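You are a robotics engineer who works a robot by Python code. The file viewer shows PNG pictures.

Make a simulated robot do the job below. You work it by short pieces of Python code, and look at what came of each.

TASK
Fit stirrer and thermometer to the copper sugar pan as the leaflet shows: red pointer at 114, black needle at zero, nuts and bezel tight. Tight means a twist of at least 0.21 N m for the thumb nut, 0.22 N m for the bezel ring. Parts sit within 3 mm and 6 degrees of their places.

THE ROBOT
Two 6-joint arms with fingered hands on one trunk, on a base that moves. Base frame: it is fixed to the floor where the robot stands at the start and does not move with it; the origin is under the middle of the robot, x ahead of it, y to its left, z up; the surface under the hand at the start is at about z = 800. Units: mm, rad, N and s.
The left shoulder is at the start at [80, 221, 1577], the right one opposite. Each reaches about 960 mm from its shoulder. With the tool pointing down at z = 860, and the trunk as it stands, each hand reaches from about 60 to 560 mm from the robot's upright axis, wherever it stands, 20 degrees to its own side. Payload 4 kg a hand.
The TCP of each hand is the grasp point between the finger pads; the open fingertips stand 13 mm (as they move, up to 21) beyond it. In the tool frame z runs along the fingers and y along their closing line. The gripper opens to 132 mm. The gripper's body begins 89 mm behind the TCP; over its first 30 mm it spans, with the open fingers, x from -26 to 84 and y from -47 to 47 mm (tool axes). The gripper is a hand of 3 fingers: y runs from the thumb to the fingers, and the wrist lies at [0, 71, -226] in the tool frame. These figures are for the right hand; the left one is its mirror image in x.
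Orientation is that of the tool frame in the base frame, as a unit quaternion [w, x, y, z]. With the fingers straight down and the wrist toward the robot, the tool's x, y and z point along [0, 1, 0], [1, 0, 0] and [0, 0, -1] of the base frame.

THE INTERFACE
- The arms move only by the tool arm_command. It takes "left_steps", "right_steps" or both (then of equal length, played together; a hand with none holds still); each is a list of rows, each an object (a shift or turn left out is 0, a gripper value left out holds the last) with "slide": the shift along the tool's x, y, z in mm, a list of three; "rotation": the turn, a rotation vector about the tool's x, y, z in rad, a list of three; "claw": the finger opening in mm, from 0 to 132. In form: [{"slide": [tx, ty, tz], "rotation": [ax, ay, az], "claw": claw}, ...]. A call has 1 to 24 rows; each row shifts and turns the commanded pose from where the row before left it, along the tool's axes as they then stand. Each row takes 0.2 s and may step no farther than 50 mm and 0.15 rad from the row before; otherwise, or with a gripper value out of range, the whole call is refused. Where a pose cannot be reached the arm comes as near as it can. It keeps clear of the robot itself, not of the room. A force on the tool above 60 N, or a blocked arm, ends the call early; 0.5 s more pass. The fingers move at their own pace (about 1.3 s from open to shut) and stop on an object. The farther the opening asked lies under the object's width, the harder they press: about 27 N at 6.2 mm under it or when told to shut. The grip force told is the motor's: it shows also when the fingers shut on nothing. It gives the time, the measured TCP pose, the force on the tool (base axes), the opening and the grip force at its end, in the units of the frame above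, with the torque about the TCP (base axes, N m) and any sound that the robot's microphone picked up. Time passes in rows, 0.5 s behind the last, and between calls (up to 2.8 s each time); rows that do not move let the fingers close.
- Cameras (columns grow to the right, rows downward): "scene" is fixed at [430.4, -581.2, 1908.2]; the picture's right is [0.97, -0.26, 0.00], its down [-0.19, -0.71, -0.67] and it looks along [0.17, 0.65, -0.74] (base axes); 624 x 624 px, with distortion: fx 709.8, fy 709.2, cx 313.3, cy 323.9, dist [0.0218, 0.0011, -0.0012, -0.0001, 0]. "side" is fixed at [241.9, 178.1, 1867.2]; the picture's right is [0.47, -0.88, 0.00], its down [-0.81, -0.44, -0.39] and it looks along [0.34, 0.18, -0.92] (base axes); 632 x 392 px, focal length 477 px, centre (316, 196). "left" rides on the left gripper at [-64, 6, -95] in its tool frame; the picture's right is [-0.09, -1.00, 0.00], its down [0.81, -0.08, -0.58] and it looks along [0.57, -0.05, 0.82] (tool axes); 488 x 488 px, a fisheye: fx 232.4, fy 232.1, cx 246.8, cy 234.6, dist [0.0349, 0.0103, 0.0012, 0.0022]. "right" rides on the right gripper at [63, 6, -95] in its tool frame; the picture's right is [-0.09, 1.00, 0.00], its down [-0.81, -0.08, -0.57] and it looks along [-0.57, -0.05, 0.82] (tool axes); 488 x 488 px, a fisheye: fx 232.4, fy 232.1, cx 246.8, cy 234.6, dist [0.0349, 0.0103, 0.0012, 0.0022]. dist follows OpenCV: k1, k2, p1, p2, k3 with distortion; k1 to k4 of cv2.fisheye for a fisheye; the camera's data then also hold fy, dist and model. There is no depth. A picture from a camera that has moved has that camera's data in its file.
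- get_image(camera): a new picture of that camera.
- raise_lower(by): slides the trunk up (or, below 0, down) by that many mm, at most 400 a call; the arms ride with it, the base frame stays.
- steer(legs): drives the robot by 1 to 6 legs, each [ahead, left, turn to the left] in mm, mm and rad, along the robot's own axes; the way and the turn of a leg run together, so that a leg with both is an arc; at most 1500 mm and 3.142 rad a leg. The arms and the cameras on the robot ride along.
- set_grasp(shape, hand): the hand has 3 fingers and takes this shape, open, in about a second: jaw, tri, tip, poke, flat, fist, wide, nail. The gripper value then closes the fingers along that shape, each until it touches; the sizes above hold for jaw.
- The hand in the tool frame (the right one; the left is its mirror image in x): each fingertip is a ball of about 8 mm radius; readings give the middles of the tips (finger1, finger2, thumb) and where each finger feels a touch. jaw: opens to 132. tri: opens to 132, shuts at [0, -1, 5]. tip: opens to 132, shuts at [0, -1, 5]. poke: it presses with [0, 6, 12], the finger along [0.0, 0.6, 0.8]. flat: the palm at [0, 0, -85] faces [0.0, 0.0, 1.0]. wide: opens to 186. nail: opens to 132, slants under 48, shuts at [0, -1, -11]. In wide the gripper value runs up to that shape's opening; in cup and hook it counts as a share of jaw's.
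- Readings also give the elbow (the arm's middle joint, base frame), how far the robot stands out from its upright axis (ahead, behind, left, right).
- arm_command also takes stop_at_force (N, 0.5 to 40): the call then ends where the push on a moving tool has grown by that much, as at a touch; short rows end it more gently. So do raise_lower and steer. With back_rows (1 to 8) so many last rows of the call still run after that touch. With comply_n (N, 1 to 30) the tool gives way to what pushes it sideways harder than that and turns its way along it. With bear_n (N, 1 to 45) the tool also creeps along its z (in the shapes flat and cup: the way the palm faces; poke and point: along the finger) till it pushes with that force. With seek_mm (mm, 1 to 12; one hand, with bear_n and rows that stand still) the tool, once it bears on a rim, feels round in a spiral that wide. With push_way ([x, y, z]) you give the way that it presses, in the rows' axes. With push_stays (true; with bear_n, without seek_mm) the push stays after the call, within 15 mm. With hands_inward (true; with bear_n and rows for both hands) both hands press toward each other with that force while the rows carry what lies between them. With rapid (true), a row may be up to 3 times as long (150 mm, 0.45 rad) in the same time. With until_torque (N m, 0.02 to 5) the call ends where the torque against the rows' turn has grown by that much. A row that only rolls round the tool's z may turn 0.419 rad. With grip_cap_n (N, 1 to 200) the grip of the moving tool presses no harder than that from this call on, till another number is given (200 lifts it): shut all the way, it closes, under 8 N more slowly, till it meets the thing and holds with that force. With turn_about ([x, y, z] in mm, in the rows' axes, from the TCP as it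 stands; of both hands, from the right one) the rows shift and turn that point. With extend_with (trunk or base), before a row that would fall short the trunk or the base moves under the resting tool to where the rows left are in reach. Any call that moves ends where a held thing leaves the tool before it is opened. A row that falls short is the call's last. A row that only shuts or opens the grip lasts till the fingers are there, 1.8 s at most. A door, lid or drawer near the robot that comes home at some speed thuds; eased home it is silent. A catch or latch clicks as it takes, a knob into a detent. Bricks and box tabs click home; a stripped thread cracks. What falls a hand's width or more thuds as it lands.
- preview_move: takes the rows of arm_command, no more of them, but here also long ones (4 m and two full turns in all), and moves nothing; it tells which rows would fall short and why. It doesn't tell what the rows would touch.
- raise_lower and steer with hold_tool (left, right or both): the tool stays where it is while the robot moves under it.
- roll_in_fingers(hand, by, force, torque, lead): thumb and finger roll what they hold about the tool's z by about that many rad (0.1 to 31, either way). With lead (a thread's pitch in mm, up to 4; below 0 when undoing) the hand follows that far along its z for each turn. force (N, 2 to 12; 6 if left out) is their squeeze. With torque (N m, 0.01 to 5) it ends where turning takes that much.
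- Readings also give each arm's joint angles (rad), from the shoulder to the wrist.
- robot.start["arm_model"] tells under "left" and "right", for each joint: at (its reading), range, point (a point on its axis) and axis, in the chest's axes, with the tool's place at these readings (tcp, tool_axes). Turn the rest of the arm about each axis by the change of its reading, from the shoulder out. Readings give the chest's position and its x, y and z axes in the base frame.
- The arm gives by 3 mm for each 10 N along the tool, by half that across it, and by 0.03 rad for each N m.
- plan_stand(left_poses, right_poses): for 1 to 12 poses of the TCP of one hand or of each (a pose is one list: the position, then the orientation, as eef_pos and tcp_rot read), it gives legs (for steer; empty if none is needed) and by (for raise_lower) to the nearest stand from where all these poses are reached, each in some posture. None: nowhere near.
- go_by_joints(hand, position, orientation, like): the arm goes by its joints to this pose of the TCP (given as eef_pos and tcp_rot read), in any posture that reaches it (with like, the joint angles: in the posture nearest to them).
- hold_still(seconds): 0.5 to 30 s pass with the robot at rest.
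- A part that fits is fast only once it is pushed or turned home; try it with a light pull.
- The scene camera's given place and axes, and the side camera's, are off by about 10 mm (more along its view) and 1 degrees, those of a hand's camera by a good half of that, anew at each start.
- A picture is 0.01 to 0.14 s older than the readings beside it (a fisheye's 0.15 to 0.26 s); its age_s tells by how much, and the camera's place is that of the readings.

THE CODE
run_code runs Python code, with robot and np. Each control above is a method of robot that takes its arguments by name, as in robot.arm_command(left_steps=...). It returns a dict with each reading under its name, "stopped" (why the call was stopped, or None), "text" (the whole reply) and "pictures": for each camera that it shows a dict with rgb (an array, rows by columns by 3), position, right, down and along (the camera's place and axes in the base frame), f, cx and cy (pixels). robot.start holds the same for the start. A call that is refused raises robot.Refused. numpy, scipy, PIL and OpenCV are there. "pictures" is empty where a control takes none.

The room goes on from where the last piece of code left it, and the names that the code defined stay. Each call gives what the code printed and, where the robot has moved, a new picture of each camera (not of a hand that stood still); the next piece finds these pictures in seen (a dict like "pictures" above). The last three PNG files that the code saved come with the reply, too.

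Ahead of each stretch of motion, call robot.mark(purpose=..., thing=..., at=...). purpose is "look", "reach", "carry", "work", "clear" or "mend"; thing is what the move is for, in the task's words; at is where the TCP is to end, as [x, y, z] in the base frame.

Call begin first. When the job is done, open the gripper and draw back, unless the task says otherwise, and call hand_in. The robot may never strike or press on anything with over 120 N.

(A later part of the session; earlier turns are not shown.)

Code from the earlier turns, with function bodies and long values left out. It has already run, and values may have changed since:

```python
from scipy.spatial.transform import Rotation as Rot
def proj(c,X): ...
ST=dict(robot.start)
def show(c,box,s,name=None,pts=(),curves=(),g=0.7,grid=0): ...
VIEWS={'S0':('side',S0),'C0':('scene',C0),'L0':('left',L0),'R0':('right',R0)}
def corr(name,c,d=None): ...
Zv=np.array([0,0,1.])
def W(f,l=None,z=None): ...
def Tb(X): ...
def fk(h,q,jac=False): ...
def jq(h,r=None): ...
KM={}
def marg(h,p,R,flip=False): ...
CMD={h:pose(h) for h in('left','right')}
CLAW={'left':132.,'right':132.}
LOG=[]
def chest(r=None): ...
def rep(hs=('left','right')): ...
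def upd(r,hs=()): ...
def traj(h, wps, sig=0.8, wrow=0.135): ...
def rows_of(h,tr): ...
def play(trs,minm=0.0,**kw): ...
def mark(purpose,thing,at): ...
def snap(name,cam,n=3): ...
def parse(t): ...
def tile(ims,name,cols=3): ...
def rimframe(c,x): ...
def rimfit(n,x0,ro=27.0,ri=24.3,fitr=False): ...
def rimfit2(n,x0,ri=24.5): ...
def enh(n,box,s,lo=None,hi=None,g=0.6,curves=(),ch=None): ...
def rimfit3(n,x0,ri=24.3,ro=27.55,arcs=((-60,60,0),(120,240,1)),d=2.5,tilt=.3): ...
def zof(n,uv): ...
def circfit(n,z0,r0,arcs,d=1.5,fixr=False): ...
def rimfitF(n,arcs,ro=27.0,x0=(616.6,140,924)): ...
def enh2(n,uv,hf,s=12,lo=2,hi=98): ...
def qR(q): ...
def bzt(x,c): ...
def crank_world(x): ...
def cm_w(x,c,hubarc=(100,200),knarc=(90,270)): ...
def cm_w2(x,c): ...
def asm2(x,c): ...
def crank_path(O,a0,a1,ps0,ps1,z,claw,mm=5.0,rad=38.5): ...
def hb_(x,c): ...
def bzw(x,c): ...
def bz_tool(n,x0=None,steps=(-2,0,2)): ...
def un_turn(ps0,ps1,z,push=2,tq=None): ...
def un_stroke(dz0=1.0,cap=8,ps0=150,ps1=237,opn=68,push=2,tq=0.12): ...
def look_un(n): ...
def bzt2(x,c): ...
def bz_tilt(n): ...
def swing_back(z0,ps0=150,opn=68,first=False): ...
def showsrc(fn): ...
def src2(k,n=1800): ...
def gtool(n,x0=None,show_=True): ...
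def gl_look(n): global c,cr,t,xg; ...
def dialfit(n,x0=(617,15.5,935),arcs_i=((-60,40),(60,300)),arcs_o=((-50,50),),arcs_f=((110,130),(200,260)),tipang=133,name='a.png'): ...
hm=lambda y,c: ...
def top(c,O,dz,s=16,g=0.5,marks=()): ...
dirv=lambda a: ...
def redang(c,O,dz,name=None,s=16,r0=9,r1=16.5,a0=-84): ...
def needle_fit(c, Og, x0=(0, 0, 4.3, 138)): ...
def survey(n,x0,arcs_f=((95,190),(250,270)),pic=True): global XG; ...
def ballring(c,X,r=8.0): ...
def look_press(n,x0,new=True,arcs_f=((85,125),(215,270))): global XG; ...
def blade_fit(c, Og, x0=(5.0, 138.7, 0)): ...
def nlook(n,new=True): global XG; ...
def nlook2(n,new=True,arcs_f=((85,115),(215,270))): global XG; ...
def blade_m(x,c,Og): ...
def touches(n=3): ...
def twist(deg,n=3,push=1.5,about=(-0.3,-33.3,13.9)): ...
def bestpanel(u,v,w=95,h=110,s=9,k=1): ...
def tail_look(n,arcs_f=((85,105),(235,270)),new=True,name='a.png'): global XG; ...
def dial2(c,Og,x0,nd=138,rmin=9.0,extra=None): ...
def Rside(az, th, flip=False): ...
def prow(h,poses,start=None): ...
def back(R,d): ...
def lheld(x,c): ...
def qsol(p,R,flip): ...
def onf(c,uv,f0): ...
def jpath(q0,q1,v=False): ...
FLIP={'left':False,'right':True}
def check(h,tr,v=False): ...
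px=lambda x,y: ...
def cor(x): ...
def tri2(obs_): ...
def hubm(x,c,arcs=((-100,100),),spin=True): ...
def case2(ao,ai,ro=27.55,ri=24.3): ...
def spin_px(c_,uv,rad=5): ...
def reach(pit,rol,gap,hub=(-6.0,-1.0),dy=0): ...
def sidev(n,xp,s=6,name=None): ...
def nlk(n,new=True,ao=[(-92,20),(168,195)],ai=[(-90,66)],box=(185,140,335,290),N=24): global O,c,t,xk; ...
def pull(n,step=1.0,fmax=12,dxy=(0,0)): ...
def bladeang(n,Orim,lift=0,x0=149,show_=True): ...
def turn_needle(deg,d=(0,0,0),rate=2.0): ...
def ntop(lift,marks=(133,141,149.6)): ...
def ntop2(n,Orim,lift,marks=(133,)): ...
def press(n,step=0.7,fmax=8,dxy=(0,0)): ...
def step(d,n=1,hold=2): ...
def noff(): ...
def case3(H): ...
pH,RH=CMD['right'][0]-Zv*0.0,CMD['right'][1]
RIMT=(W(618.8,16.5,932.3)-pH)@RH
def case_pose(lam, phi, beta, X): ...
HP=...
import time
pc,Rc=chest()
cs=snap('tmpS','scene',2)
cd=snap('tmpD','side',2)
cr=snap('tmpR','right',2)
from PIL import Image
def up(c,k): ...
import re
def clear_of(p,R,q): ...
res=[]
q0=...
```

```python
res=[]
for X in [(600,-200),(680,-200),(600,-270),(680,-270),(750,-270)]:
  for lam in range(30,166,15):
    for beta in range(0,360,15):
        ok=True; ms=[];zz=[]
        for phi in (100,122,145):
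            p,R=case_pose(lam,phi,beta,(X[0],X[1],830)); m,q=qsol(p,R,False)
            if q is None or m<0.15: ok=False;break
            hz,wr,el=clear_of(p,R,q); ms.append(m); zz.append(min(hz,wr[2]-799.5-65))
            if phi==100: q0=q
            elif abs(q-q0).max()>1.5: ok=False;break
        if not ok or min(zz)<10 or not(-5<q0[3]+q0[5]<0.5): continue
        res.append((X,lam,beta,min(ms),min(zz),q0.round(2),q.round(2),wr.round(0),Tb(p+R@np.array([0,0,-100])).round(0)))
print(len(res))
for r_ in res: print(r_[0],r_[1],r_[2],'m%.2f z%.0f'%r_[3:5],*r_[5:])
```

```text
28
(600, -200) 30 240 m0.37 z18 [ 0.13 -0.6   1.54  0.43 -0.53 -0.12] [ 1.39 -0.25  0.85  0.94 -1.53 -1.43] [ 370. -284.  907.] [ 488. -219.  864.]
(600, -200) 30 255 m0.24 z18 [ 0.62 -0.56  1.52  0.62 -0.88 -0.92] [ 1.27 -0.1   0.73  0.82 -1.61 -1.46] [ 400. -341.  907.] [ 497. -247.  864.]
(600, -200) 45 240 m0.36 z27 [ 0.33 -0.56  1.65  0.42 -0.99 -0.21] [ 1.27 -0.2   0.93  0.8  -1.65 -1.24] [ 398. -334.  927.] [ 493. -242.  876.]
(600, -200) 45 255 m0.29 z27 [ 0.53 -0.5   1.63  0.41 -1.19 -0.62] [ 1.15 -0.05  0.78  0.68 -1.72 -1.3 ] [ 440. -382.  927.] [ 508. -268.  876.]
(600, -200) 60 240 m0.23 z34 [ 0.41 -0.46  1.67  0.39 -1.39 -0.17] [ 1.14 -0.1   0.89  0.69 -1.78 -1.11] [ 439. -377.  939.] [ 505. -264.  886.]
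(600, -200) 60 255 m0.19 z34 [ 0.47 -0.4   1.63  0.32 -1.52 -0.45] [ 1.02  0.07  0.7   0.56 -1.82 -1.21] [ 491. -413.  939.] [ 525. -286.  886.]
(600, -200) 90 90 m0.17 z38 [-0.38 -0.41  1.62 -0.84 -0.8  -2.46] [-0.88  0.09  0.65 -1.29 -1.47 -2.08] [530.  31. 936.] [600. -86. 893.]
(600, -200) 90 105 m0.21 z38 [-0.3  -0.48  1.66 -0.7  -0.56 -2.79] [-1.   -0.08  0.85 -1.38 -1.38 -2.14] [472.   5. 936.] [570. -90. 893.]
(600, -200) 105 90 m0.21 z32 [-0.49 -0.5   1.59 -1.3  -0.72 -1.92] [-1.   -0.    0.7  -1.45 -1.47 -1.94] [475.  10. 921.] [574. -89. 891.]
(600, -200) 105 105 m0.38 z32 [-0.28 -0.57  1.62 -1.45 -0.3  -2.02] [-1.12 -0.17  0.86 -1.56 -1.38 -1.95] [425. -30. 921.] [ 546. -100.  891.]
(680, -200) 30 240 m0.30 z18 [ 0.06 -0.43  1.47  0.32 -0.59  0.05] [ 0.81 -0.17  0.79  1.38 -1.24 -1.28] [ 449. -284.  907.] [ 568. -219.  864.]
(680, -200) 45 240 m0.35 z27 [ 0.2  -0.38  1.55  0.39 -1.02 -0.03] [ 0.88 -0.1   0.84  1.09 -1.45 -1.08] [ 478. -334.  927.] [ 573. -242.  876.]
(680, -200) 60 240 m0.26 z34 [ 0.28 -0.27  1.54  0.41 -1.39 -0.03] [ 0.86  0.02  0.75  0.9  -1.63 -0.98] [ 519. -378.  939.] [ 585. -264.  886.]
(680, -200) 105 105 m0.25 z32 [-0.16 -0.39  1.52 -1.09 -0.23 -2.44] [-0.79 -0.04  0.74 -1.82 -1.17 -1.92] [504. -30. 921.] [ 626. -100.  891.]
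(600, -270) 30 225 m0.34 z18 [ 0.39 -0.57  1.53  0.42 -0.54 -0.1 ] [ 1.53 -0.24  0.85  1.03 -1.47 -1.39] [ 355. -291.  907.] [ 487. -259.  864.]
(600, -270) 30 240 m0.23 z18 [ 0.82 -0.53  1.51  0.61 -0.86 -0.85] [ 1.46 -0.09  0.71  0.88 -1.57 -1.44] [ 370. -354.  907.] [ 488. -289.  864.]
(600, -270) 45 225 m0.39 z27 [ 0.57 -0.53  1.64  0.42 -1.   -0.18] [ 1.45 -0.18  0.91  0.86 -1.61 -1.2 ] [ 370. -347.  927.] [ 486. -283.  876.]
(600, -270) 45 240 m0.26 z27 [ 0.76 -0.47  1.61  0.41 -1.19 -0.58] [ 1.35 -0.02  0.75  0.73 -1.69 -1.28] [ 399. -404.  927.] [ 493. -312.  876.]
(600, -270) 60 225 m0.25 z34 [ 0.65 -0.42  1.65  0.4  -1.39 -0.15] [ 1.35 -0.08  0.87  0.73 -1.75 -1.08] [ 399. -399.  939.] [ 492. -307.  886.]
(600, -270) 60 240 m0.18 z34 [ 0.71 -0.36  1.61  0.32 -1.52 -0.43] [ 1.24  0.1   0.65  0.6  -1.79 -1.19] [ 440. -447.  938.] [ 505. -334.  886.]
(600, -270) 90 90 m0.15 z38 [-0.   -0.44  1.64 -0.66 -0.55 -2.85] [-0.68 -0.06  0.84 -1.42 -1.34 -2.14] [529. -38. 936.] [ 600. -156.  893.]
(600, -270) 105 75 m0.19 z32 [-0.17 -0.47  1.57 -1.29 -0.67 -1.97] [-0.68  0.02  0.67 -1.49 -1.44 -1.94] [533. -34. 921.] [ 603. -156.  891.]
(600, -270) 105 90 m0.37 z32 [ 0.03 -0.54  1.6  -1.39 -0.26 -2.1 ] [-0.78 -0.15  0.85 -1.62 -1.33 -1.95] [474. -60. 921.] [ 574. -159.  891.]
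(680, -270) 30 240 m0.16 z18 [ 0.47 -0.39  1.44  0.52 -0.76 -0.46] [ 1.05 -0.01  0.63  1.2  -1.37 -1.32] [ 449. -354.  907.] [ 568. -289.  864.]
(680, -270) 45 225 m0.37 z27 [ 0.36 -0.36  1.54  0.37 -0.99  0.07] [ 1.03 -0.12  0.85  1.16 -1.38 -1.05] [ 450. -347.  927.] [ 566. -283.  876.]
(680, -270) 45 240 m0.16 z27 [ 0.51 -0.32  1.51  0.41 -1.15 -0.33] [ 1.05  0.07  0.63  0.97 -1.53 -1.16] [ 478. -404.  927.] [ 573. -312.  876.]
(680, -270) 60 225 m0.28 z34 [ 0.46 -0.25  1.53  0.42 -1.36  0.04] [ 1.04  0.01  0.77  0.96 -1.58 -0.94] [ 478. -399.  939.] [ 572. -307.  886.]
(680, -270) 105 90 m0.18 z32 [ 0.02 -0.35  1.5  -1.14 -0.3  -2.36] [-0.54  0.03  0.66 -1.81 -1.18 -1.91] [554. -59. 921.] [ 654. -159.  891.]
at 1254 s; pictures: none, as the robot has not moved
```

```python
print(list(VIEWS)[-14:])
ims=[]
O=W(618.5,16.0,932)
for n in [k for k in VIEWS if k.startswith('L')][-5:]:
    c=corr(*VIEWS[n]); uv=proj(c,O); print(n,uv,Tb(c['position']).round(0))
    uv=np.ravel(uv); ims.append(show(c,(uv[0]-70,uv[1]-70,uv[0]+70,uv[1]+70),4.5))
O2=O+Zv*42; uv=np.ravel(proj(cs,O2)); ims.append(show(cs,(uv[0]-28,uv[1]-28,uv[0]+28,uv[1]+28),11.25))
tile(ims,'a.png',3)
```

```text
['L283', 'L284', 'L285', 'L286', 'L287', 'L288', 'S288', 'L289', 'R_289', 'R_290', 'L290', 'tmpS', 'tmpD', 'tmpR']
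L286 [259.64 228.2 ] [ 583.   77. 1008.]
L287 [260.18 223.17] [ 583.   77. 1011.]
L288 [259.64 190.31] [ 577.   81. 1056.]
L289 [217.55 306.93] [ 509.  220. 1105.]
L290 [217.55 306.93] [ 509.  220. 1105.]
at 1254 s; pictures: a.png
```

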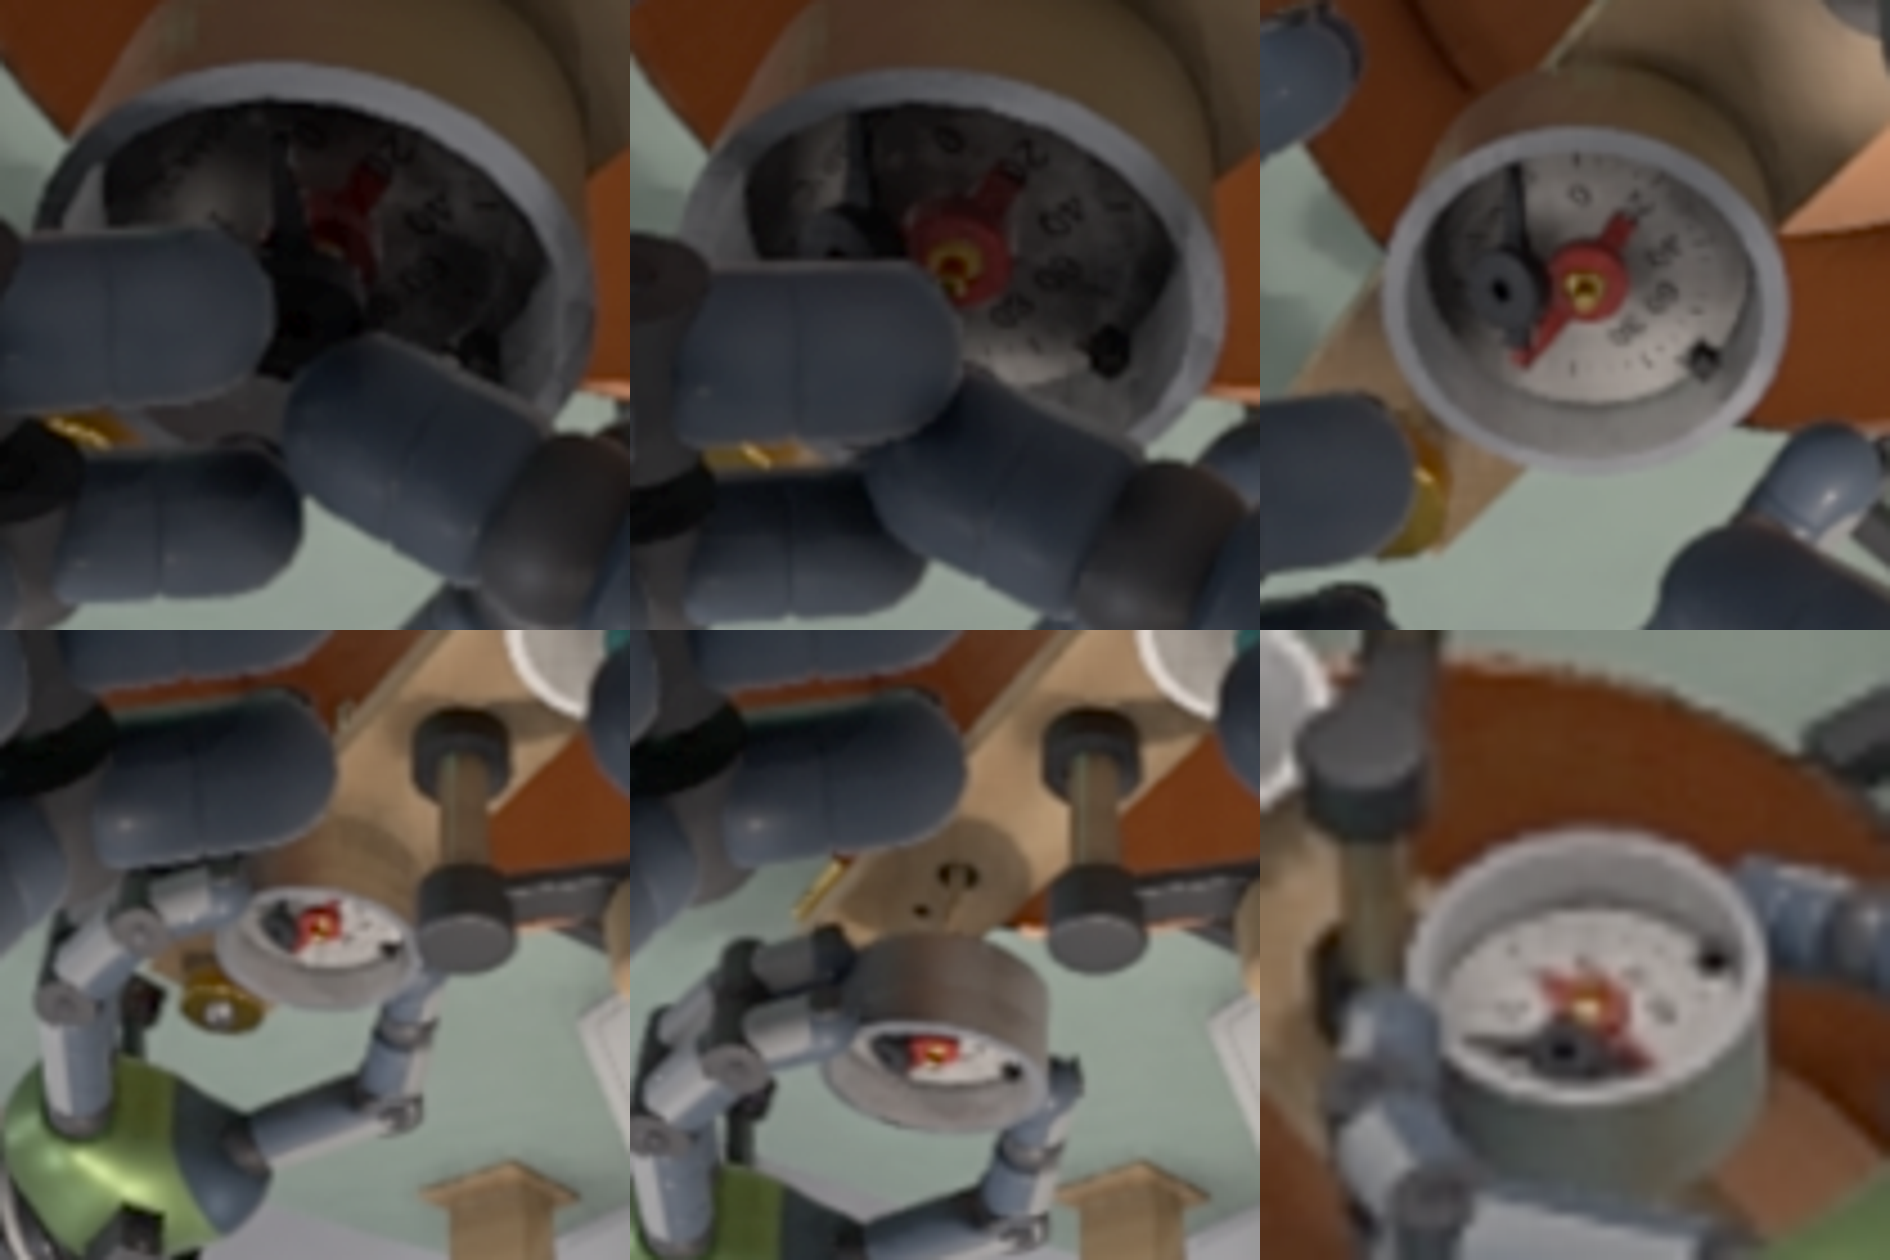

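```python
for i in range(len(LOG)-14,len(LOG)):
    print(i,LOG[i]['clock'],np.round(LOG[i]['right_joint angles'],2))
def cinfo(p,R):
    ax=R@(RH.T@Zv); c=p+R@RIMT; t=np.degrees(np.arccos(ax[2])); dn=-(Zv-ax*ax[2]); dn=dn/max(np.linalg.norm(dn),1e-6); low=c+28.3*dn
    u=Tb(RH@(R.T@dn)); return t,np.degrees(np.arctan2(u[1],u[0])),Tb(low),Tb(c-105*ax)
def fkw(q):
    P_,RR=fk('right',q); return pc+Rc@P_,Rc@RR
def jshow(q0,q1,n=11):
    for s in np.linspace(0,1,n):
        q=q0+(q1-q0)*s; p,R=fkw(q); t,la,low,tip=cinfo(p,R); hz,wr,el=clear_of(p,R,q)
        print('%.1f'%s,q.round(2),'tcp',Tb(p).round(0),'tilt %.0f lam %.0f'%(t,la),'low',low.round(0),'tip',tip.round(0),'wrist',wr.round(0),'hz %.0f'%hz)
for l_ in (12,-60,-120,-180):
    print(l_,qsol(W(612,l_,1035),RH,True))
pA=W(612,-110,1035); qA=qsol(pA,RH,True)[1]
pB,RB=case_pose(105,102,90,(600,-270,845)); qB=qsol(pB,RB,False)[1]
jshow(qA,qB)
for phi in (102,110,120,130,140,150):
    p,R=case_pose(105,phi,90,(600,-270,830)); m,q=qsol(p,R,False); print(phi,Tb(p).round(0),'%.2f'%m,q.round(2),clear_of(p,R,q))
```

```text
541 1234.7 [ 0.13 -0.26  0.    1.2  -1.38  0.99 -0.8 ]
542 1235.9 [ 0.13 -0.26  0.    1.2  -1.38  0.99 -0.8 ]
543 1236.6 [ 0.13 -0.26  0.    1.2  -1.38  0.99 -0.8 ]
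544 1237.3 [ 0.13 -0.26  0.    1.2  -1.38  0.99 -0.8 ]
545 1238.2 [ 0.13 -0.26  0.    1.2  -1.38  0.99 -0.8 ]
546 1239.1 [ 0.13 -0.26  0.    1.2  -1.38  0.99 -0.8 ]
547 1241.0 [ 0.13 -0.26  0.    1.2  -1.38  0.99 -0.8 ]
548 1242.5 [ 0.13 -0.26  0.    1.2  -1.38  0.99 -0.8 ]
549 1243.4 [ 0.13 -0.26  0.    1.2  -1.38  0.99 -0.8 ]
550 1244.8 [ 0.13 -0.26  0.    1.2  -1.38  0.99 -0.8 ]
551 1246.7 [ 0.13 -0.26  0.    1.2  -1.38  0.99 -0.8 ]
552 1249.9 [ 0.13 -0.26  0.    1.2  -1.38  0.99 -0.8 ]
553 1251.7 [ 0.13 -0.26  0.    1.2  -1.38  0.99 -0.8 ]
554 1254.4 [ 0.13 -0.34  0.    1.42 -1.48  0.97 -0.64]
12 (np.float64(0.7133681406453203), array([ 0.12, -0.44,  1.72, -1.62,  0.96, -0.39]))
-60 (np.float64(0.7220140345926955), array([ 0.46, -0.39,  1.68, -1.71,  1.29, -0.4 ]))
-120 (np.float64(0.5110213207858632), array([ 0.68, -0.3 ,  1.62, -1.76,  1.5 , -0.41]))
-180 (np.float64(0.3546781942672066), array([ 0.84, -0.2 ,  1.54, -1.8 ,  1.65, -0.42]))
code546:4: RuntimeWarning: invalid value encountered in arccos
  ax=R@(RH.T@Zv); c=p+R@RIMT; t=np.degrees(np.arccos(ax[2])); dn=-(Zv-ax*ax[2]); dn=dn/max(np.linalg.norm(dn),1e-6); low=c+28.3*dn
0.0 [ 0.65 -0.32  1.64 -1.75  1.46 -0.41] tcp [ 612. -109. 1035.] tilt nan lam -22 low [ 628. -110. 1069.] tip [ 612. -104.  942.] wrist [ 541. -327. 1093.] hz 177
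0.1 [ 0.58 -0.34  1.64 -1.71  1.28 -0.58] tcp [ 637. -104. 1013.] tilt 10 lam 136 low [ 618.  -77. 1020.] tip [ 649. -112.  921.] wrist [ 541. -307. 1088.] hz 163
0.2 [ 0.51 -0.37  1.64 -1.67  1.1  -0.76] tcp [ 659. -106.  992.] tilt 20 lam 134 low [642. -77. 992.] tip [ 679. -128.  904.] wrist [ 540. -288. 1083.] hz 153
0.3 [ 0.45 -0.39  1.64 -1.63  0.92 -0.93] tcp [ 676. -113.  971.] tilt 30 lam 132 low [663. -83. 966.] tip [ 700. -150.  889.] wrist [ 536. -270. 1079.] hz 138
0.4 [ 0.38 -0.41  1.64 -1.59  0.74 -1.11] tcp [ 688. -126.  951.] tilt 40 lam 130 low [678. -96. 941.] tip [ 712. -178.  878.] wrist [ 531. -253. 1075.] hz 117
0.5 [ 0.31 -0.44  1.64 -1.55  0.56 -1.28] tcp [ 692. -144.  932.] tilt 50 lam 127 low [ 686. -115.  916.] tip [ 714. -209.  870.] wrist [ 524. -237. 1071.] hz 98
0.6 [ 0.24 -0.46  1.65 -1.51  0.38 -1.46] tcp [ 689. -167.  915.] tilt 60 lam 124 low [ 686. -140.  894.] tip [ 706. -243.  865.] wrist [ 516. -222. 1067.] hz 83
0.7 [ 0.18 -0.48  1.65 -1.46  0.2  -1.63] tcp [ 677. -192.  900.] tilt 70 lam 120 low [ 677. -169.  874.] tip [ 689. -277.  865.] wrist [ 507. -209. 1064.] hz 71
0.8 [ 0.11 -0.51  1.65 -1.42  0.02 -1.81] tcp [ 657. -219.  889.] tilt 81 lam 116 low [ 659. -201.  859.] tip [ 664. -309.  869.] wrist [ 497. -197. 1061.] hz 62
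0.9 [ 0.04 -0.53  1.65 -1.38 -0.16 -1.98] tcp [ 631. -247.  881.] tilt 91 lam 111 low [ 632. -235.  849.] tip [ 634. -340.  879.] wrist [ 486. -187. 1058.] hz 54
1.0 [-0.03 -0.55  1.65 -1.34 -0.34 -2.16] tcp [ 598. -275.  880.] tilt 102 lam 105 low [ 600. -269.  845.] tip [ 600. -366.  895.] wrist [ 474. -178. 1055.] hz 54
102 [ 599. -275.  864.] 0.62 [-0.03 -0.53  1.59 -1.45 -0.33 -2.04] (np.float64(38.570881664529225), array([ 473.74, -177.62, 1040.35]), array([ 193.76, -182.62, 1240.33]))
110 [ 599. -271.  865.] 0.65 [-0.25 -0.5   1.52 -1.54 -0.59 -1.95] (np.float64(37.57803100689057), array([ 473.8 , -149.54, 1025.58]), array([ 209.02, -214.76, 1235.45]))
120 [ 599. -265.  864.] 0.72 [-0.48 -0.43  1.4  -1.55 -0.87 -1.95] (np.float64(36.145760346006114), array([ 473.94, -117.71, 1001.78]), array([ 241.35, -235.12, 1226.56]))
130 [ 599. -259.  863.] 0.81 [-0.64 -0.34  1.23 -1.57 -1.09 -1.97] (np.float64(34.54194611390096), array([474.09, -90.41, 972.75]), array([ 277.97, -232.75, 1217.05]))
140 [ 599. -253.  861.] 0.56 [-0.74 -0.23  1.   -1.6  -1.26 -1.97] (np.float64(32.815319394448466), array([474.23, -68.5 , 939.37]), array([ 315.73, -211.55, 1209.22]))
150 [ 599. -248.  857.] 0.17 [-0.81 -0.06  0.65 -1.64 -1.4  -1.91] (np.float64(31.018342866803664), array([474.33, -52.68, 902.66]), array([ 362.11, -168.18, 1206.75]))
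at 1254 s; pictures: none, as the robot has not moved
```

```python
pA=W(612,-105,1040)
mark('mend','thermometer case with the loose black needle',pA)
tr=traj('right',[(W(618.6,12,1032),RH,14),(W(617.5,2,1042),RH,14),(pA,RH,24)])
for p,R,c in tr: print(Tb(p).round(1))
r=play({'right':tr})
print(r['stopped'],jq('right'),ST['right_touch'])
c=snap('R_291','right'); cl=snap('L291','left')
Image.fromarray(up(c,1.6)).save('a.png')
```

```text
[618.6  12.  964.7]
[618.6  12.  973.2]
[618.6  12.  986.4]
[ 618.6   12.  1000.4]
[ 618.6   11.9 1014.4]
[ 618.4   10.  1027.6]
[ 617.7    1.4 1037.2]
[ 616.6  -16.5 1041. ]
[ 615.4  -39.6 1041.2]
[ 614.1  -63.6 1040.8]
[ 613.   -86.1 1040.4]
[ 612.2 -100.6 1040.1]
[ 612. -105. 1040.]
right T [ 612.2 -103.9 1042.2] psi 179.8 tilt 74.8 d_cmd [0.2 1.1 2.2] 0.3 deg F [ 0.3  0.4 -1.5] Tq [-0.02 -0.02  0.03] gap 50.1 grip 20.2
None [ 0.65 -0.34  1.67 -1.75  1.47 -0.39] [[11.2, 28.5, 6.0], [-11.0, 27.3, 3.8], [0.3, -28.2, 1.8]]
at 1257 s; pictures: scene, right, side, a.png
```

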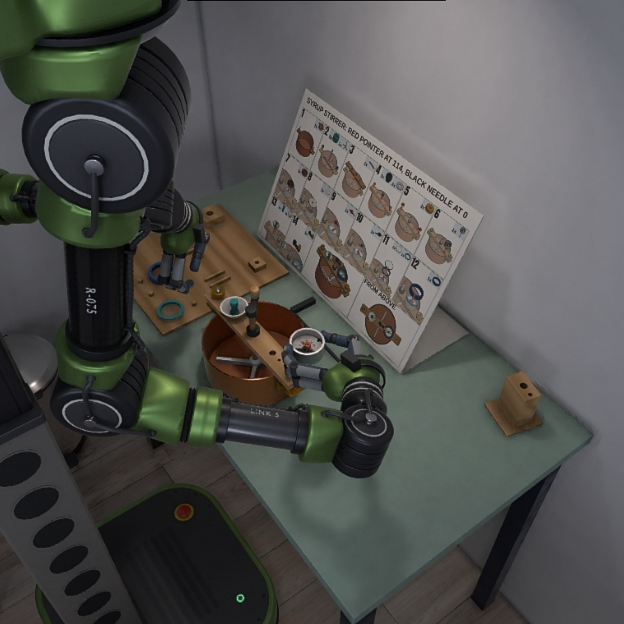

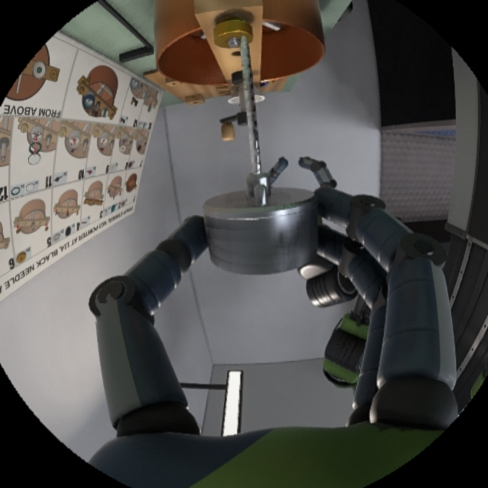

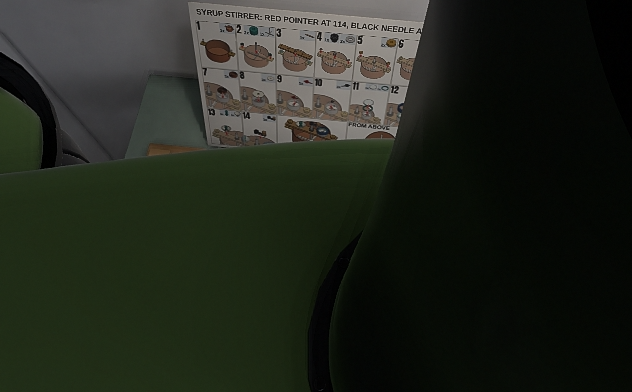

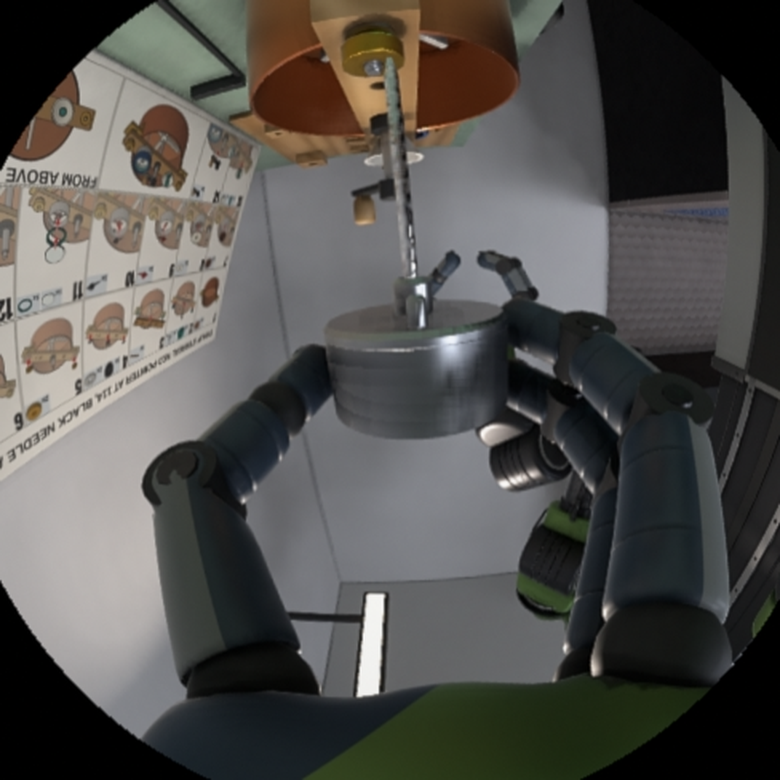

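```python
pc,Rc=chest(); QA=jq('right'); 
pB,RB=case_pose(105,102,90,(600,-268,850)); mB,qB=qsol(pB,RB,False); print(mB,qB)
jshow(QA,qB,6)
def quat(R):
    x,y,z,w=Rot.from_matrix(R).as_quat(); return [float(w),float(x),float(y),float(z)]
def like7(q): return [float(q[0]),float(q[1]),0.0]+[float(x) for x in q[2:]]
mark('mend','tip the black needle out of the thermometer case',pB)
r=upd(robot.go_by_joints(hand='right',position=[float(x) for x in pB],orientation=quat(RB),like=like7(qB)))
FLIP['right']=False; CMD['right']=(pB,RB); rep(('right',)); print(r['stopped'],jq('right'),r['text'][:300])
c=snap('R_292','right'); cl=snap('L292','left'); cs=snap('S292','scene')
uv=np.ravel(proj(cl,W(600,-260,850))); print(uv)
tile([show(c,(0,0,488,488),1.3),show(cl,(uv[0]-60,uv[1]-60,uv[0]+60,uv[1]+60),634/120)],'a.png',2)
```

```text
0.5912348028891588 [-0.04 -0.56  1.67 -1.31 -0.36 -2.18]
0.0 [ 0.65 -0.34  1.67 -1.75  1.47 -0.39] tcp [ 609. -106. 1043.] tilt 0 lam 171 low [ 582.  -97. 1055.] tip [ 610. -102.  950.] wrist [ 538. -324. 1101.] hz 185
0.2 [ 0.51 -0.38  1.67 -1.66  1.1  -0.75] tcp [ 658. -104. 1001.] tilt 21 lam 137 low [ 641.  -75. 1002.] tip [ 679. -126.  914.] wrist [ 537. -286. 1091.] hz 162
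0.4 [ 0.37 -0.43  1.67 -1.57  0.74 -1.11] tcp [ 689. -125.  962.] tilt 40 lam 131 low [679. -94. 951.] tip [ 715. -176.  889.] wrist [ 529. -251. 1082.] hz 127
0.6 [ 0.23 -0.47  1.67 -1.49  0.37 -1.47] tcp [ 691. -165.  925.] tilt 60 lam 125 low [ 688. -138.  904.] tip [ 709. -241.  875.] wrist [ 515. -220. 1074.] hz 92
0.8 [ 0.09 -0.52  1.67 -1.4   0.01 -1.83] tcp [ 659. -217.  896.] tilt 81 lam 117 low [ 660. -200.  866.] tip [ 666. -308.  877.] wrist [ 496. -195. 1066.] hz 70
1.0 [-0.04 -0.56  1.67 -1.31 -0.36 -2.18] tcp [ 598. -273.  885.] tilt 102 lam 105 low [ 600. -267.  850.] tip [ 600. -364.  900.] wrist [ 474. -176. 1060.] hz 59
Traceback (most recent call last):
  File "code548", line 8, in <module>
    r=upd(robot.go_by_joints(hand='right',position=[float(x) for x in pB],orientation=quat(RB),like=like7(qB)))
          ~~~~~~~~~~~~~~~~~~^^^^^^^^^^^^^^^^^^^^^^^^^^^^^^^^^^^^^^^^^^^^^^^^^^^^^^^^^^^^^^^^^^^^^^^^^^^^^^^^^^
Refused: it found no way there; nothing moved
at 1257 s; pictures: scene, side
```

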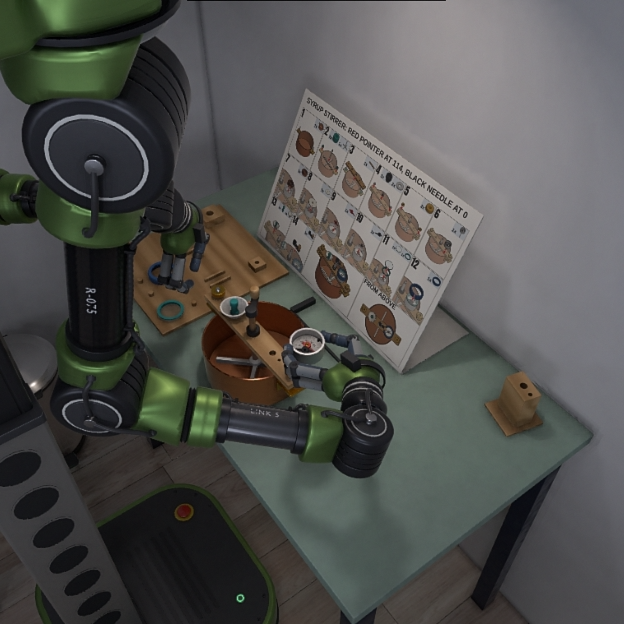

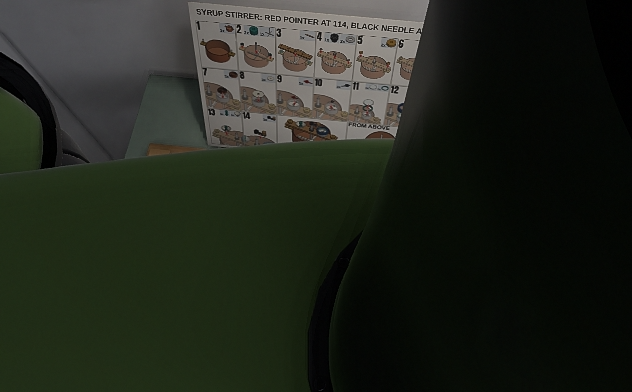

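```python
p0,R0=fkw(QA); dp=CMD['right'][0]-p0; dR=CMD['right'][1]@R0.T
def jrows(qa,qb,n,pa,Ra,pb,Rb,ease=True):
    out=[]; p0,R0=fkw(qa); p1,R1=fkw(qb); e0=Rot.from_matrix(Ra@R0.T).as_rotvec(); e1=Rot.from_matrix(Rb@R1.T).as_rotvec()
    v=np.minimum(1,np.minimum(np.arange(n)+0.6,n-np.arange(n)-0.4)/2.2) if ease else np.ones(n); S=np.cumsum(v)/v.sum()
    for s in S:
        p,R=fkw(qa+(qb-qa)*s); out.append((p+(pa-p0)*(1-s)+(pb-p1)*s,Rot.from_rotvec(e0*(1-s)+e1*s).as_matrix()@R,CLAW['right']))
    return out
trB=jrows(QA,qB,17,*CMD['right'],pB,RB)
rows=rows_of('right',trB); print([round(float(np.linalg.norm(x['rotation'])),3) for x in rows],[round(float(np.linalg.norm(x['slide'])),0) for x in rows])
pv=robot.preview_move(right_steps=rows); print(pv['text'])
tr2=trB+[(*case_pose(105,phi,90,(600,-268,832)),0) for phi in (109,116,123,130,137,144)]
pv=robot.preview_move(right_steps=rows_of('right',tr2)); print(pv['text'])
```

```text
[0.037, 0.097, 0.131, 0.129, 0.127, 0.126, 0.126, 0.126, 0.127, 0.128, 0.13, 0.133, 0.136, 0.14, 0.143, 0.107, 0.041] [6.0, 16.0, 21.0, 20.0, 19.0, 18.0, 17.0, 18.0, 18.0, 19.0, 21.0, 23.0, 25.0, 26.0, 28.0, 21.0, 8.0]
every row is in reach
right fingertips at the last pose, as now bent (base frame): [[635.0, -55.0, 878.0], [628.0, -35.0, 868.0], [688.0, -17.0, 892.0]]
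every row is in reach
right fingertips at the last pose, as now bent (base frame): [[626.0, -34.0, 867.0], [624.0, -25.0, 845.0], [678.0, 9.0, 867.0]]
at 1257 s; pictures: scene, side
```

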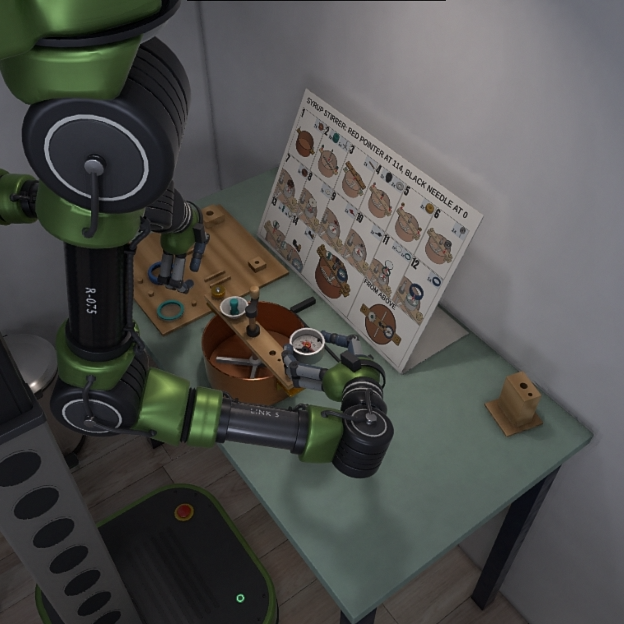

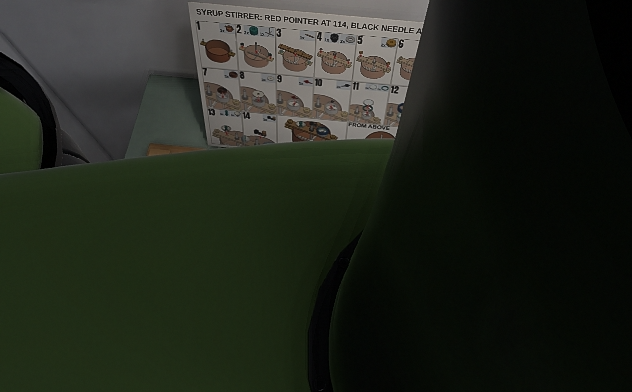

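```python
mark('mend','tip the black needle out of the thermometer case',pB)
FLIP['right']=False
r=play({'right':trB},minm=-9); print(r['stopped'],jq('right'),r['clock'])
c=snap('R_292','right'); cl=snap('L292','left'); cs=snap('S292','scene')
uv=np.ravel(proj(cl,W(600,-260,850))); print(uv)
tile([show(c,(0,0,488,488),1.3),show(cl,(uv[0]-60,uv[1]-60,uv[0]+60,uv[1]+60),634/120)],'a.png',2)
```

```text
right T [ 598.1 -275.1  886.8] psi -177.0 tilt 31.0 d_cmd [-0.5 -1.6  2.3] 0.2 deg F [ 1.   0.3 -0.5] Tq [0.04 0.02 0.  ] gap 50.0 grip 20.3
None [-0.02 -0.57  1.68 -1.32 -0.34 -2.18] 1261.3
[148.84 330.59]
at 1261 s; pictures: scene, right, side, a.png
```

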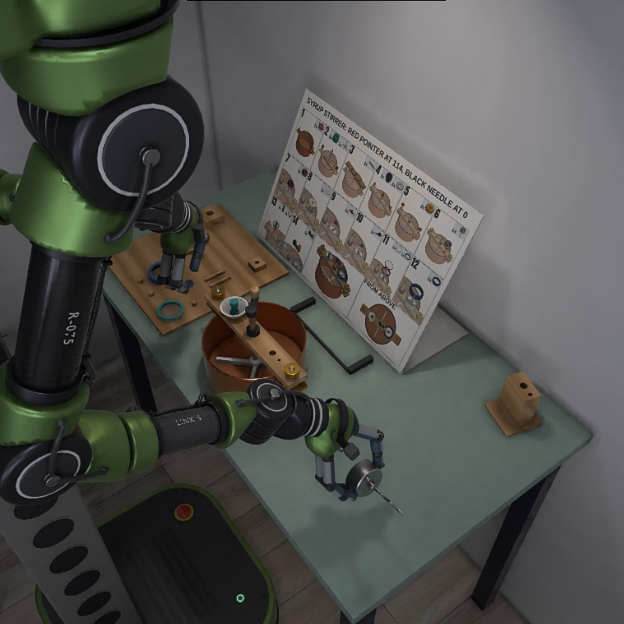

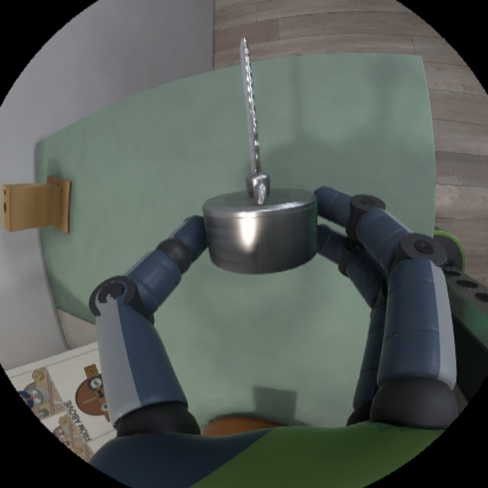

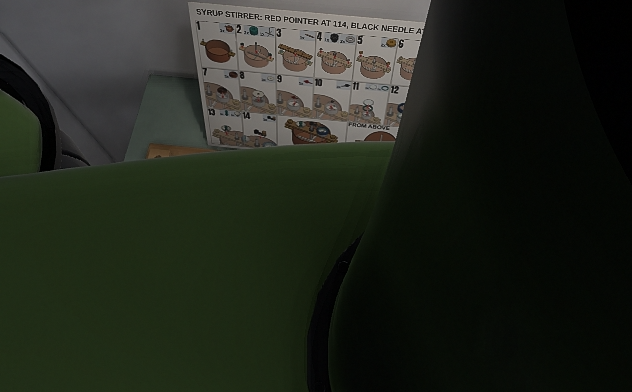

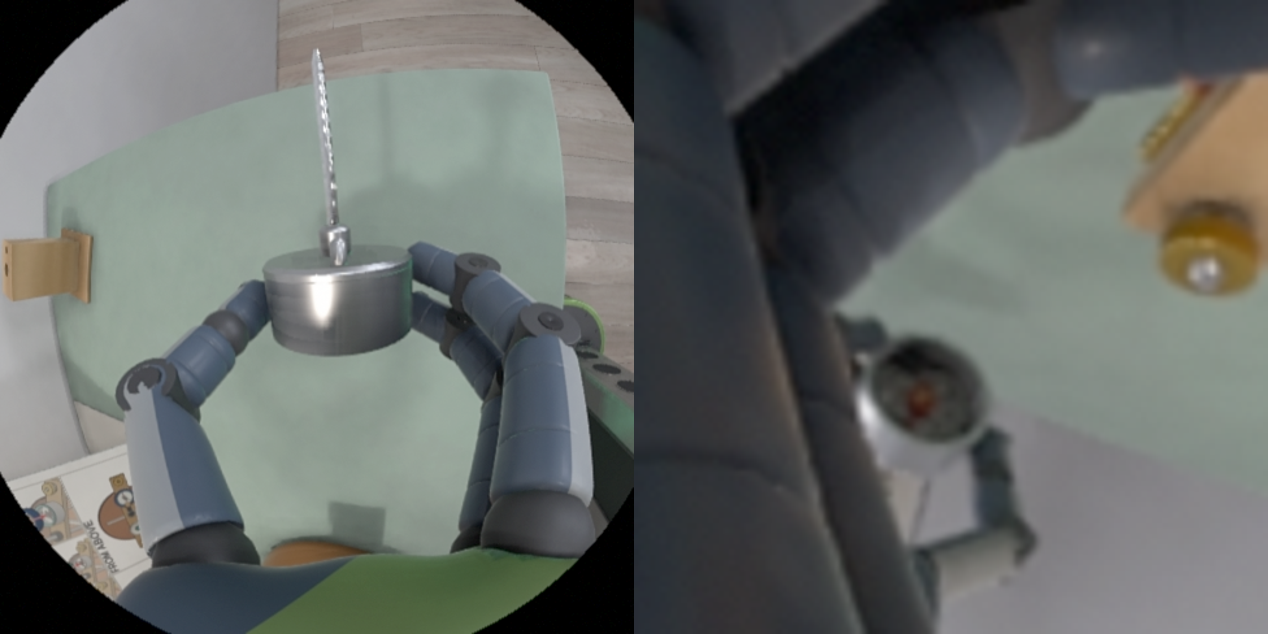

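```python
def simtip(N,hs,rate,seed,mu_rng=(0.3,1.0),tc=0.005,T=None,phimax=150):
    rg=np.random.default_rng(seed); f4=np.float32
    P=[]
    for z in (0,4.3):
        P+=[(6.05*np.cos(a),6.05*np.sin(a),z) for a in np.arange(16)*np.pi/8]+[(4*np.cos(a),4*np.sin(a),z) for a in np.arange(8)*np.pi/4+.2]+[(2*np.cos(a),2*np.sin(a),z) for a in np.arange(4)*np.pi/2+.5]
    for x,w in((20,.6),(17,.8),(14,1),(10,1.3),(-10.7,2)):
        for z in(0,1.2): P+=[(x,w,z),(x,-w,z)]
    P=np.array(P); V_=np.concatenate([rg.uniform([-6.05,-6.05,0],[6.05,6.05,4.3],(6300,3)),rg.uniform([6,-1.1,0],[20,1.1,1.2],(370,3)),rg.uniform([-10.7,-2,0],[-6,2,1.2],(225,3))]); rr=np.hypot(V_[:,0],V_[:,1]); V_=V_[(np.arange(len(V_))>=6300)|((rr<6.05)&(rr>1.7))]
    com=V_.mean(0); V_-=com; I=np.diag([(V_[:,1]**2+V_[:,2]**2).mean(),(V_[:,0]**2+V_[:,2]**2).mean(),(V_[:,0]**2+V_[:,1]**2).mean()]).diagonal(); P=P-com
    h=np.array(hs)[np.arange(N)%len(hs)]; mu=rg.uniform(*mu_rng,N)
    # case frame: x = low side, z = axis; lowest rim point fixed at world origin
    ang=np.radians(rg.normal(0,5,N)); R=Rot.from_euler('z',(ang+np.pi/2+np.radians(10))[:,None]).as_matrix(); x=np.stack([18.3*np.cos(ang),18.3*np.sin(ang),np.full(N,-15.8)],1)+R@com
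    def Q(phi): return Rot.from_euler('y',np.radians(phi)).as_matrix()
    ph=98.; q=Q(ph); x=(x-[28.4,0,0])@q.T; R=q@R; v=np.zeros((N,3)); w=np.zeros((N,3)); dt=4e-4; k=1/tc**2; b=2/tc
    T=T or (phimax-98)/rate+0.5; out=np.full(N,np.nan)
    for it in range(int(T/dt)):
        ph=min(phimax,98+rate*max(0,it*dt-0.1)); q=Q(ph)
        r_=P@R.transpose(0,2,1); X=x[:,None]+r_; C=X@q+[28.4,0,0]; rho=np.hypot(C[...,0],C[...,1])
        d1=np.minimum(rho-24.87,28.4-rho); pen=np.minimum(d1,-C[...,2]); pd=np.where(rho<24.87,-15.8-C[...,2],-1); pt=-h[:,None]-X[...,2]
        D=np.maximum(np.maximum(pen,pd),pt); i,j=np.nonzero(D>0)
        F=np.zeros((N,3)); Tq=np.zeros((N,3))
        if len(i):
            c=C[i,j]; ro=rho[i,j]; er=np.stack([c[:,0]/ro,c[:,1]/ro,0*ro],1); n=np.where((d1[i,j]<-c[:,2])[:,None],er*np.where(ro<26.6,-1,1)[:,None],[0,0,1.]); n=np.where((pd[i,j]>pen[i,j])[:,None],[0,0,1.],n)@q.T; n=np.where((pt[i,j]>0)[:,None],[0,0,1.],n)
            rr=r_[i,j]; vp=v[i]+np.cross(w[i],rr); vn=(vp*n).sum(1); cnt=np.bincount(i,minlength=N)[i]
            def meff(n): a=np.einsum('nij,ni->nj',R[i],np.cross(rr,n)); return 1/(1+(a*a/I).sum(1))
            fn=np.maximum(0,k*D[i,j]*4-b*vn*2)*meff(n)/np.sqrt(cnt); vt=vp-vn[:,None]*n; sp=np.linalg.norm(vt,axis=1)+1e-9; t=vt/sp[:,None]
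            ft=np.minimum(mu[i]*fn,sp*meff(t)/dt/cnt); f=fn[:,None]*n-ft[:,None]*t; tq=np.cross(rr,f)
            for a in range(3): F[:,a]=np.bincount(i,f[:,a],N); Tq[:,a]=np.bincount(i,tq[:,a],N)
        v+=dt*(F+[0,0,-9810]); wb=np.einsum('nij,ni->nj',R,w); wb+=dt*(np.einsum('nij,ni->nj',R,Tq)-np.cross(wb,I*wb))/I; w=np.einsum('nij,nj->ni',R,wb)
        x+=dt*v; R=Rot.from_rotvec(w*dt).as_matrix()@R
        out=np.where(np.isnan(out)&(x[:,2]<-5),ph,out)
    return h,mu,R[:,2,2],out,x
t0=time.time(); h_,mu_,up_,out_,x_=simtip(360,[8,14,20,28,36,46],50,0); print(time.time()-t0)
for hh in np.unique(h_):
    s=''
    for lo,hi in((.3,.5),(.5,.75),(.75,1)):
        m=(h_==hh)&(mu_>=lo)&(mu_<hi)&~np.isnan(out_); s+=' | n%d up %.2f out %.0f x %.0f'%(m.sum(),(up_[m]>0).mean(),out_[m].mean(),x_[m,0].mean())
    print(hh,s)
```

```text
41.415871143341064
8  | n20 up 1.00 out 118 x 14 | n11 up 0.91 out 124 x 15 | n19 up 0.95 out 126 x 12
14  | n15 up 0.93 out 118 x 16 | n26 up 0.35 out 121 x 21 | n19 up 0.63 out 122 x 19
20  | n14 up 0.79 out 117 x 20 | n20 up 0.20 out 119 x 23 | n26 up 0.12 out 120 x 23
28  | n20 up 0.25 out 117 x 27 | n16 up 0.25 out 119 x 19 | n24 up 0.08 out 120 x 20
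36  | n15 up 0.33 out 117 x 24 | n19 up 0.05 out 119 x 21 | n26 up 0.04 out 120 x 21
46  | n16 up 0.44 out 117 x 25 | n22 up 0.32 out 119 x 22 | n22 up 0.14 out 120 x 21
at 1261 s; pictures: none, as the robot has not moved
```

```python
for tc,rate in((0.005,20),(0.012,20)):
    t0=time.time(); h_,mu_,up_,out_,x_=simtip(240,[3,5,7,9,11,13],rate,1,(0.3,1.3),tc,phimax=134); print('tc',tc,time.time()-t0)
    for hh in np.unique(h_):
        s=''
        for lo,hi in((.3,.55),(.55,.9),(.9,1.3)):
            m=(h_==hh)&(mu_>=lo)&(mu_<hi); s+=' | n%d up %.2f lean %.2f out %.0f x %.0f'%(m.sum(),(up_[m]>0).mean(),(abs(up_[m])<0.9).mean(),np.nanmean(out_[m]) if (~np.isnan(out_[m])).any() else -1,x_[m,0].mean())
        print(hh,s)
```

```text
tc 0.005 42.1057984828949
3  | n6 up 1.00 lean 0.00 out -1 x 12 | n16 up 0.94 lean 0.06 out -1 x 11 | n18 up 0.67 lean 0.33 out -1 x 10
5  | n10 up 0.90 lean 0.00 out -1 x 12 | n14 up 1.00 lean 0.00 out -1 x 11 | n16 up 0.69 lean 0.00 out -1 x 12
7  | n10 up 1.00 lean 0.00 out 111 x 12 | n13 up 1.00 lean 0.00 out 112 x 11 | n17 up 1.00 lean 0.00 out 113 x 11
9  | n12 up 1.00 lean 0.00 out 111 x 12 | n12 up 1.00 lean 0.00 out 112 x 11 | n16 up 1.00 lean 0.00 out 113 x 11
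11  | n7 up 0.71 lean 0.00 out 111 x 16 | n19 up 0.68 lean 0.05 out 112 x 17 | n14 up 0.79 lean 0.07 out 113 x 15
13  | n10 up 1.00 lean 0.00 out 111 x 13 | n22 up 0.64 lean 0.05 out 112 x 18 | n8 up 0.38 lean 0.00 out 113 x 20
tc 0.012 57.26640462875366
3  | n6 up 1.00 lean 0.00 out -1 x 12 | n16 up 1.00 lean 0.00 out -1 x 10 | n18 up 1.00 lean 0.00 out -1 x 10
5  | n10 up 1.00 lean 0.00 out -1 x 11 | n14 up 1.00 lean 0.00 out -1 x 10 | n16 up 1.00 lean 0.00 out -1 x 9
7  | n10 up 1.00 lean 0.00 out 109 x 11 | n13 up 1.00 lean 0.00 out 111 x 9 | n17 up 1.00 lean 0.00 out 112 x 9
9  | n12 up 1.00 lean 0.00 out 108 x 11 | n12 up 1.00 lean 0.00 out 111 x 9 | n16 up 1.00 lean 0.00 out 112 x 9
11  | n7 up 1.00 lean 0.00 out 109 x 11 | n19 up 1.00 lean 0.00 out 111 x 10 | n14 up 1.00 lean 0.00 out 112 x 9
13  | n10 up 1.00 lean 0.00 out 109 x 11 | n22 up 1.00 lean 0.00 out 111 x 10 | n8 up 1.00 lean 0.00 out 112 x 9
at 1261 s; pictures: none, as the robot has not moved
```

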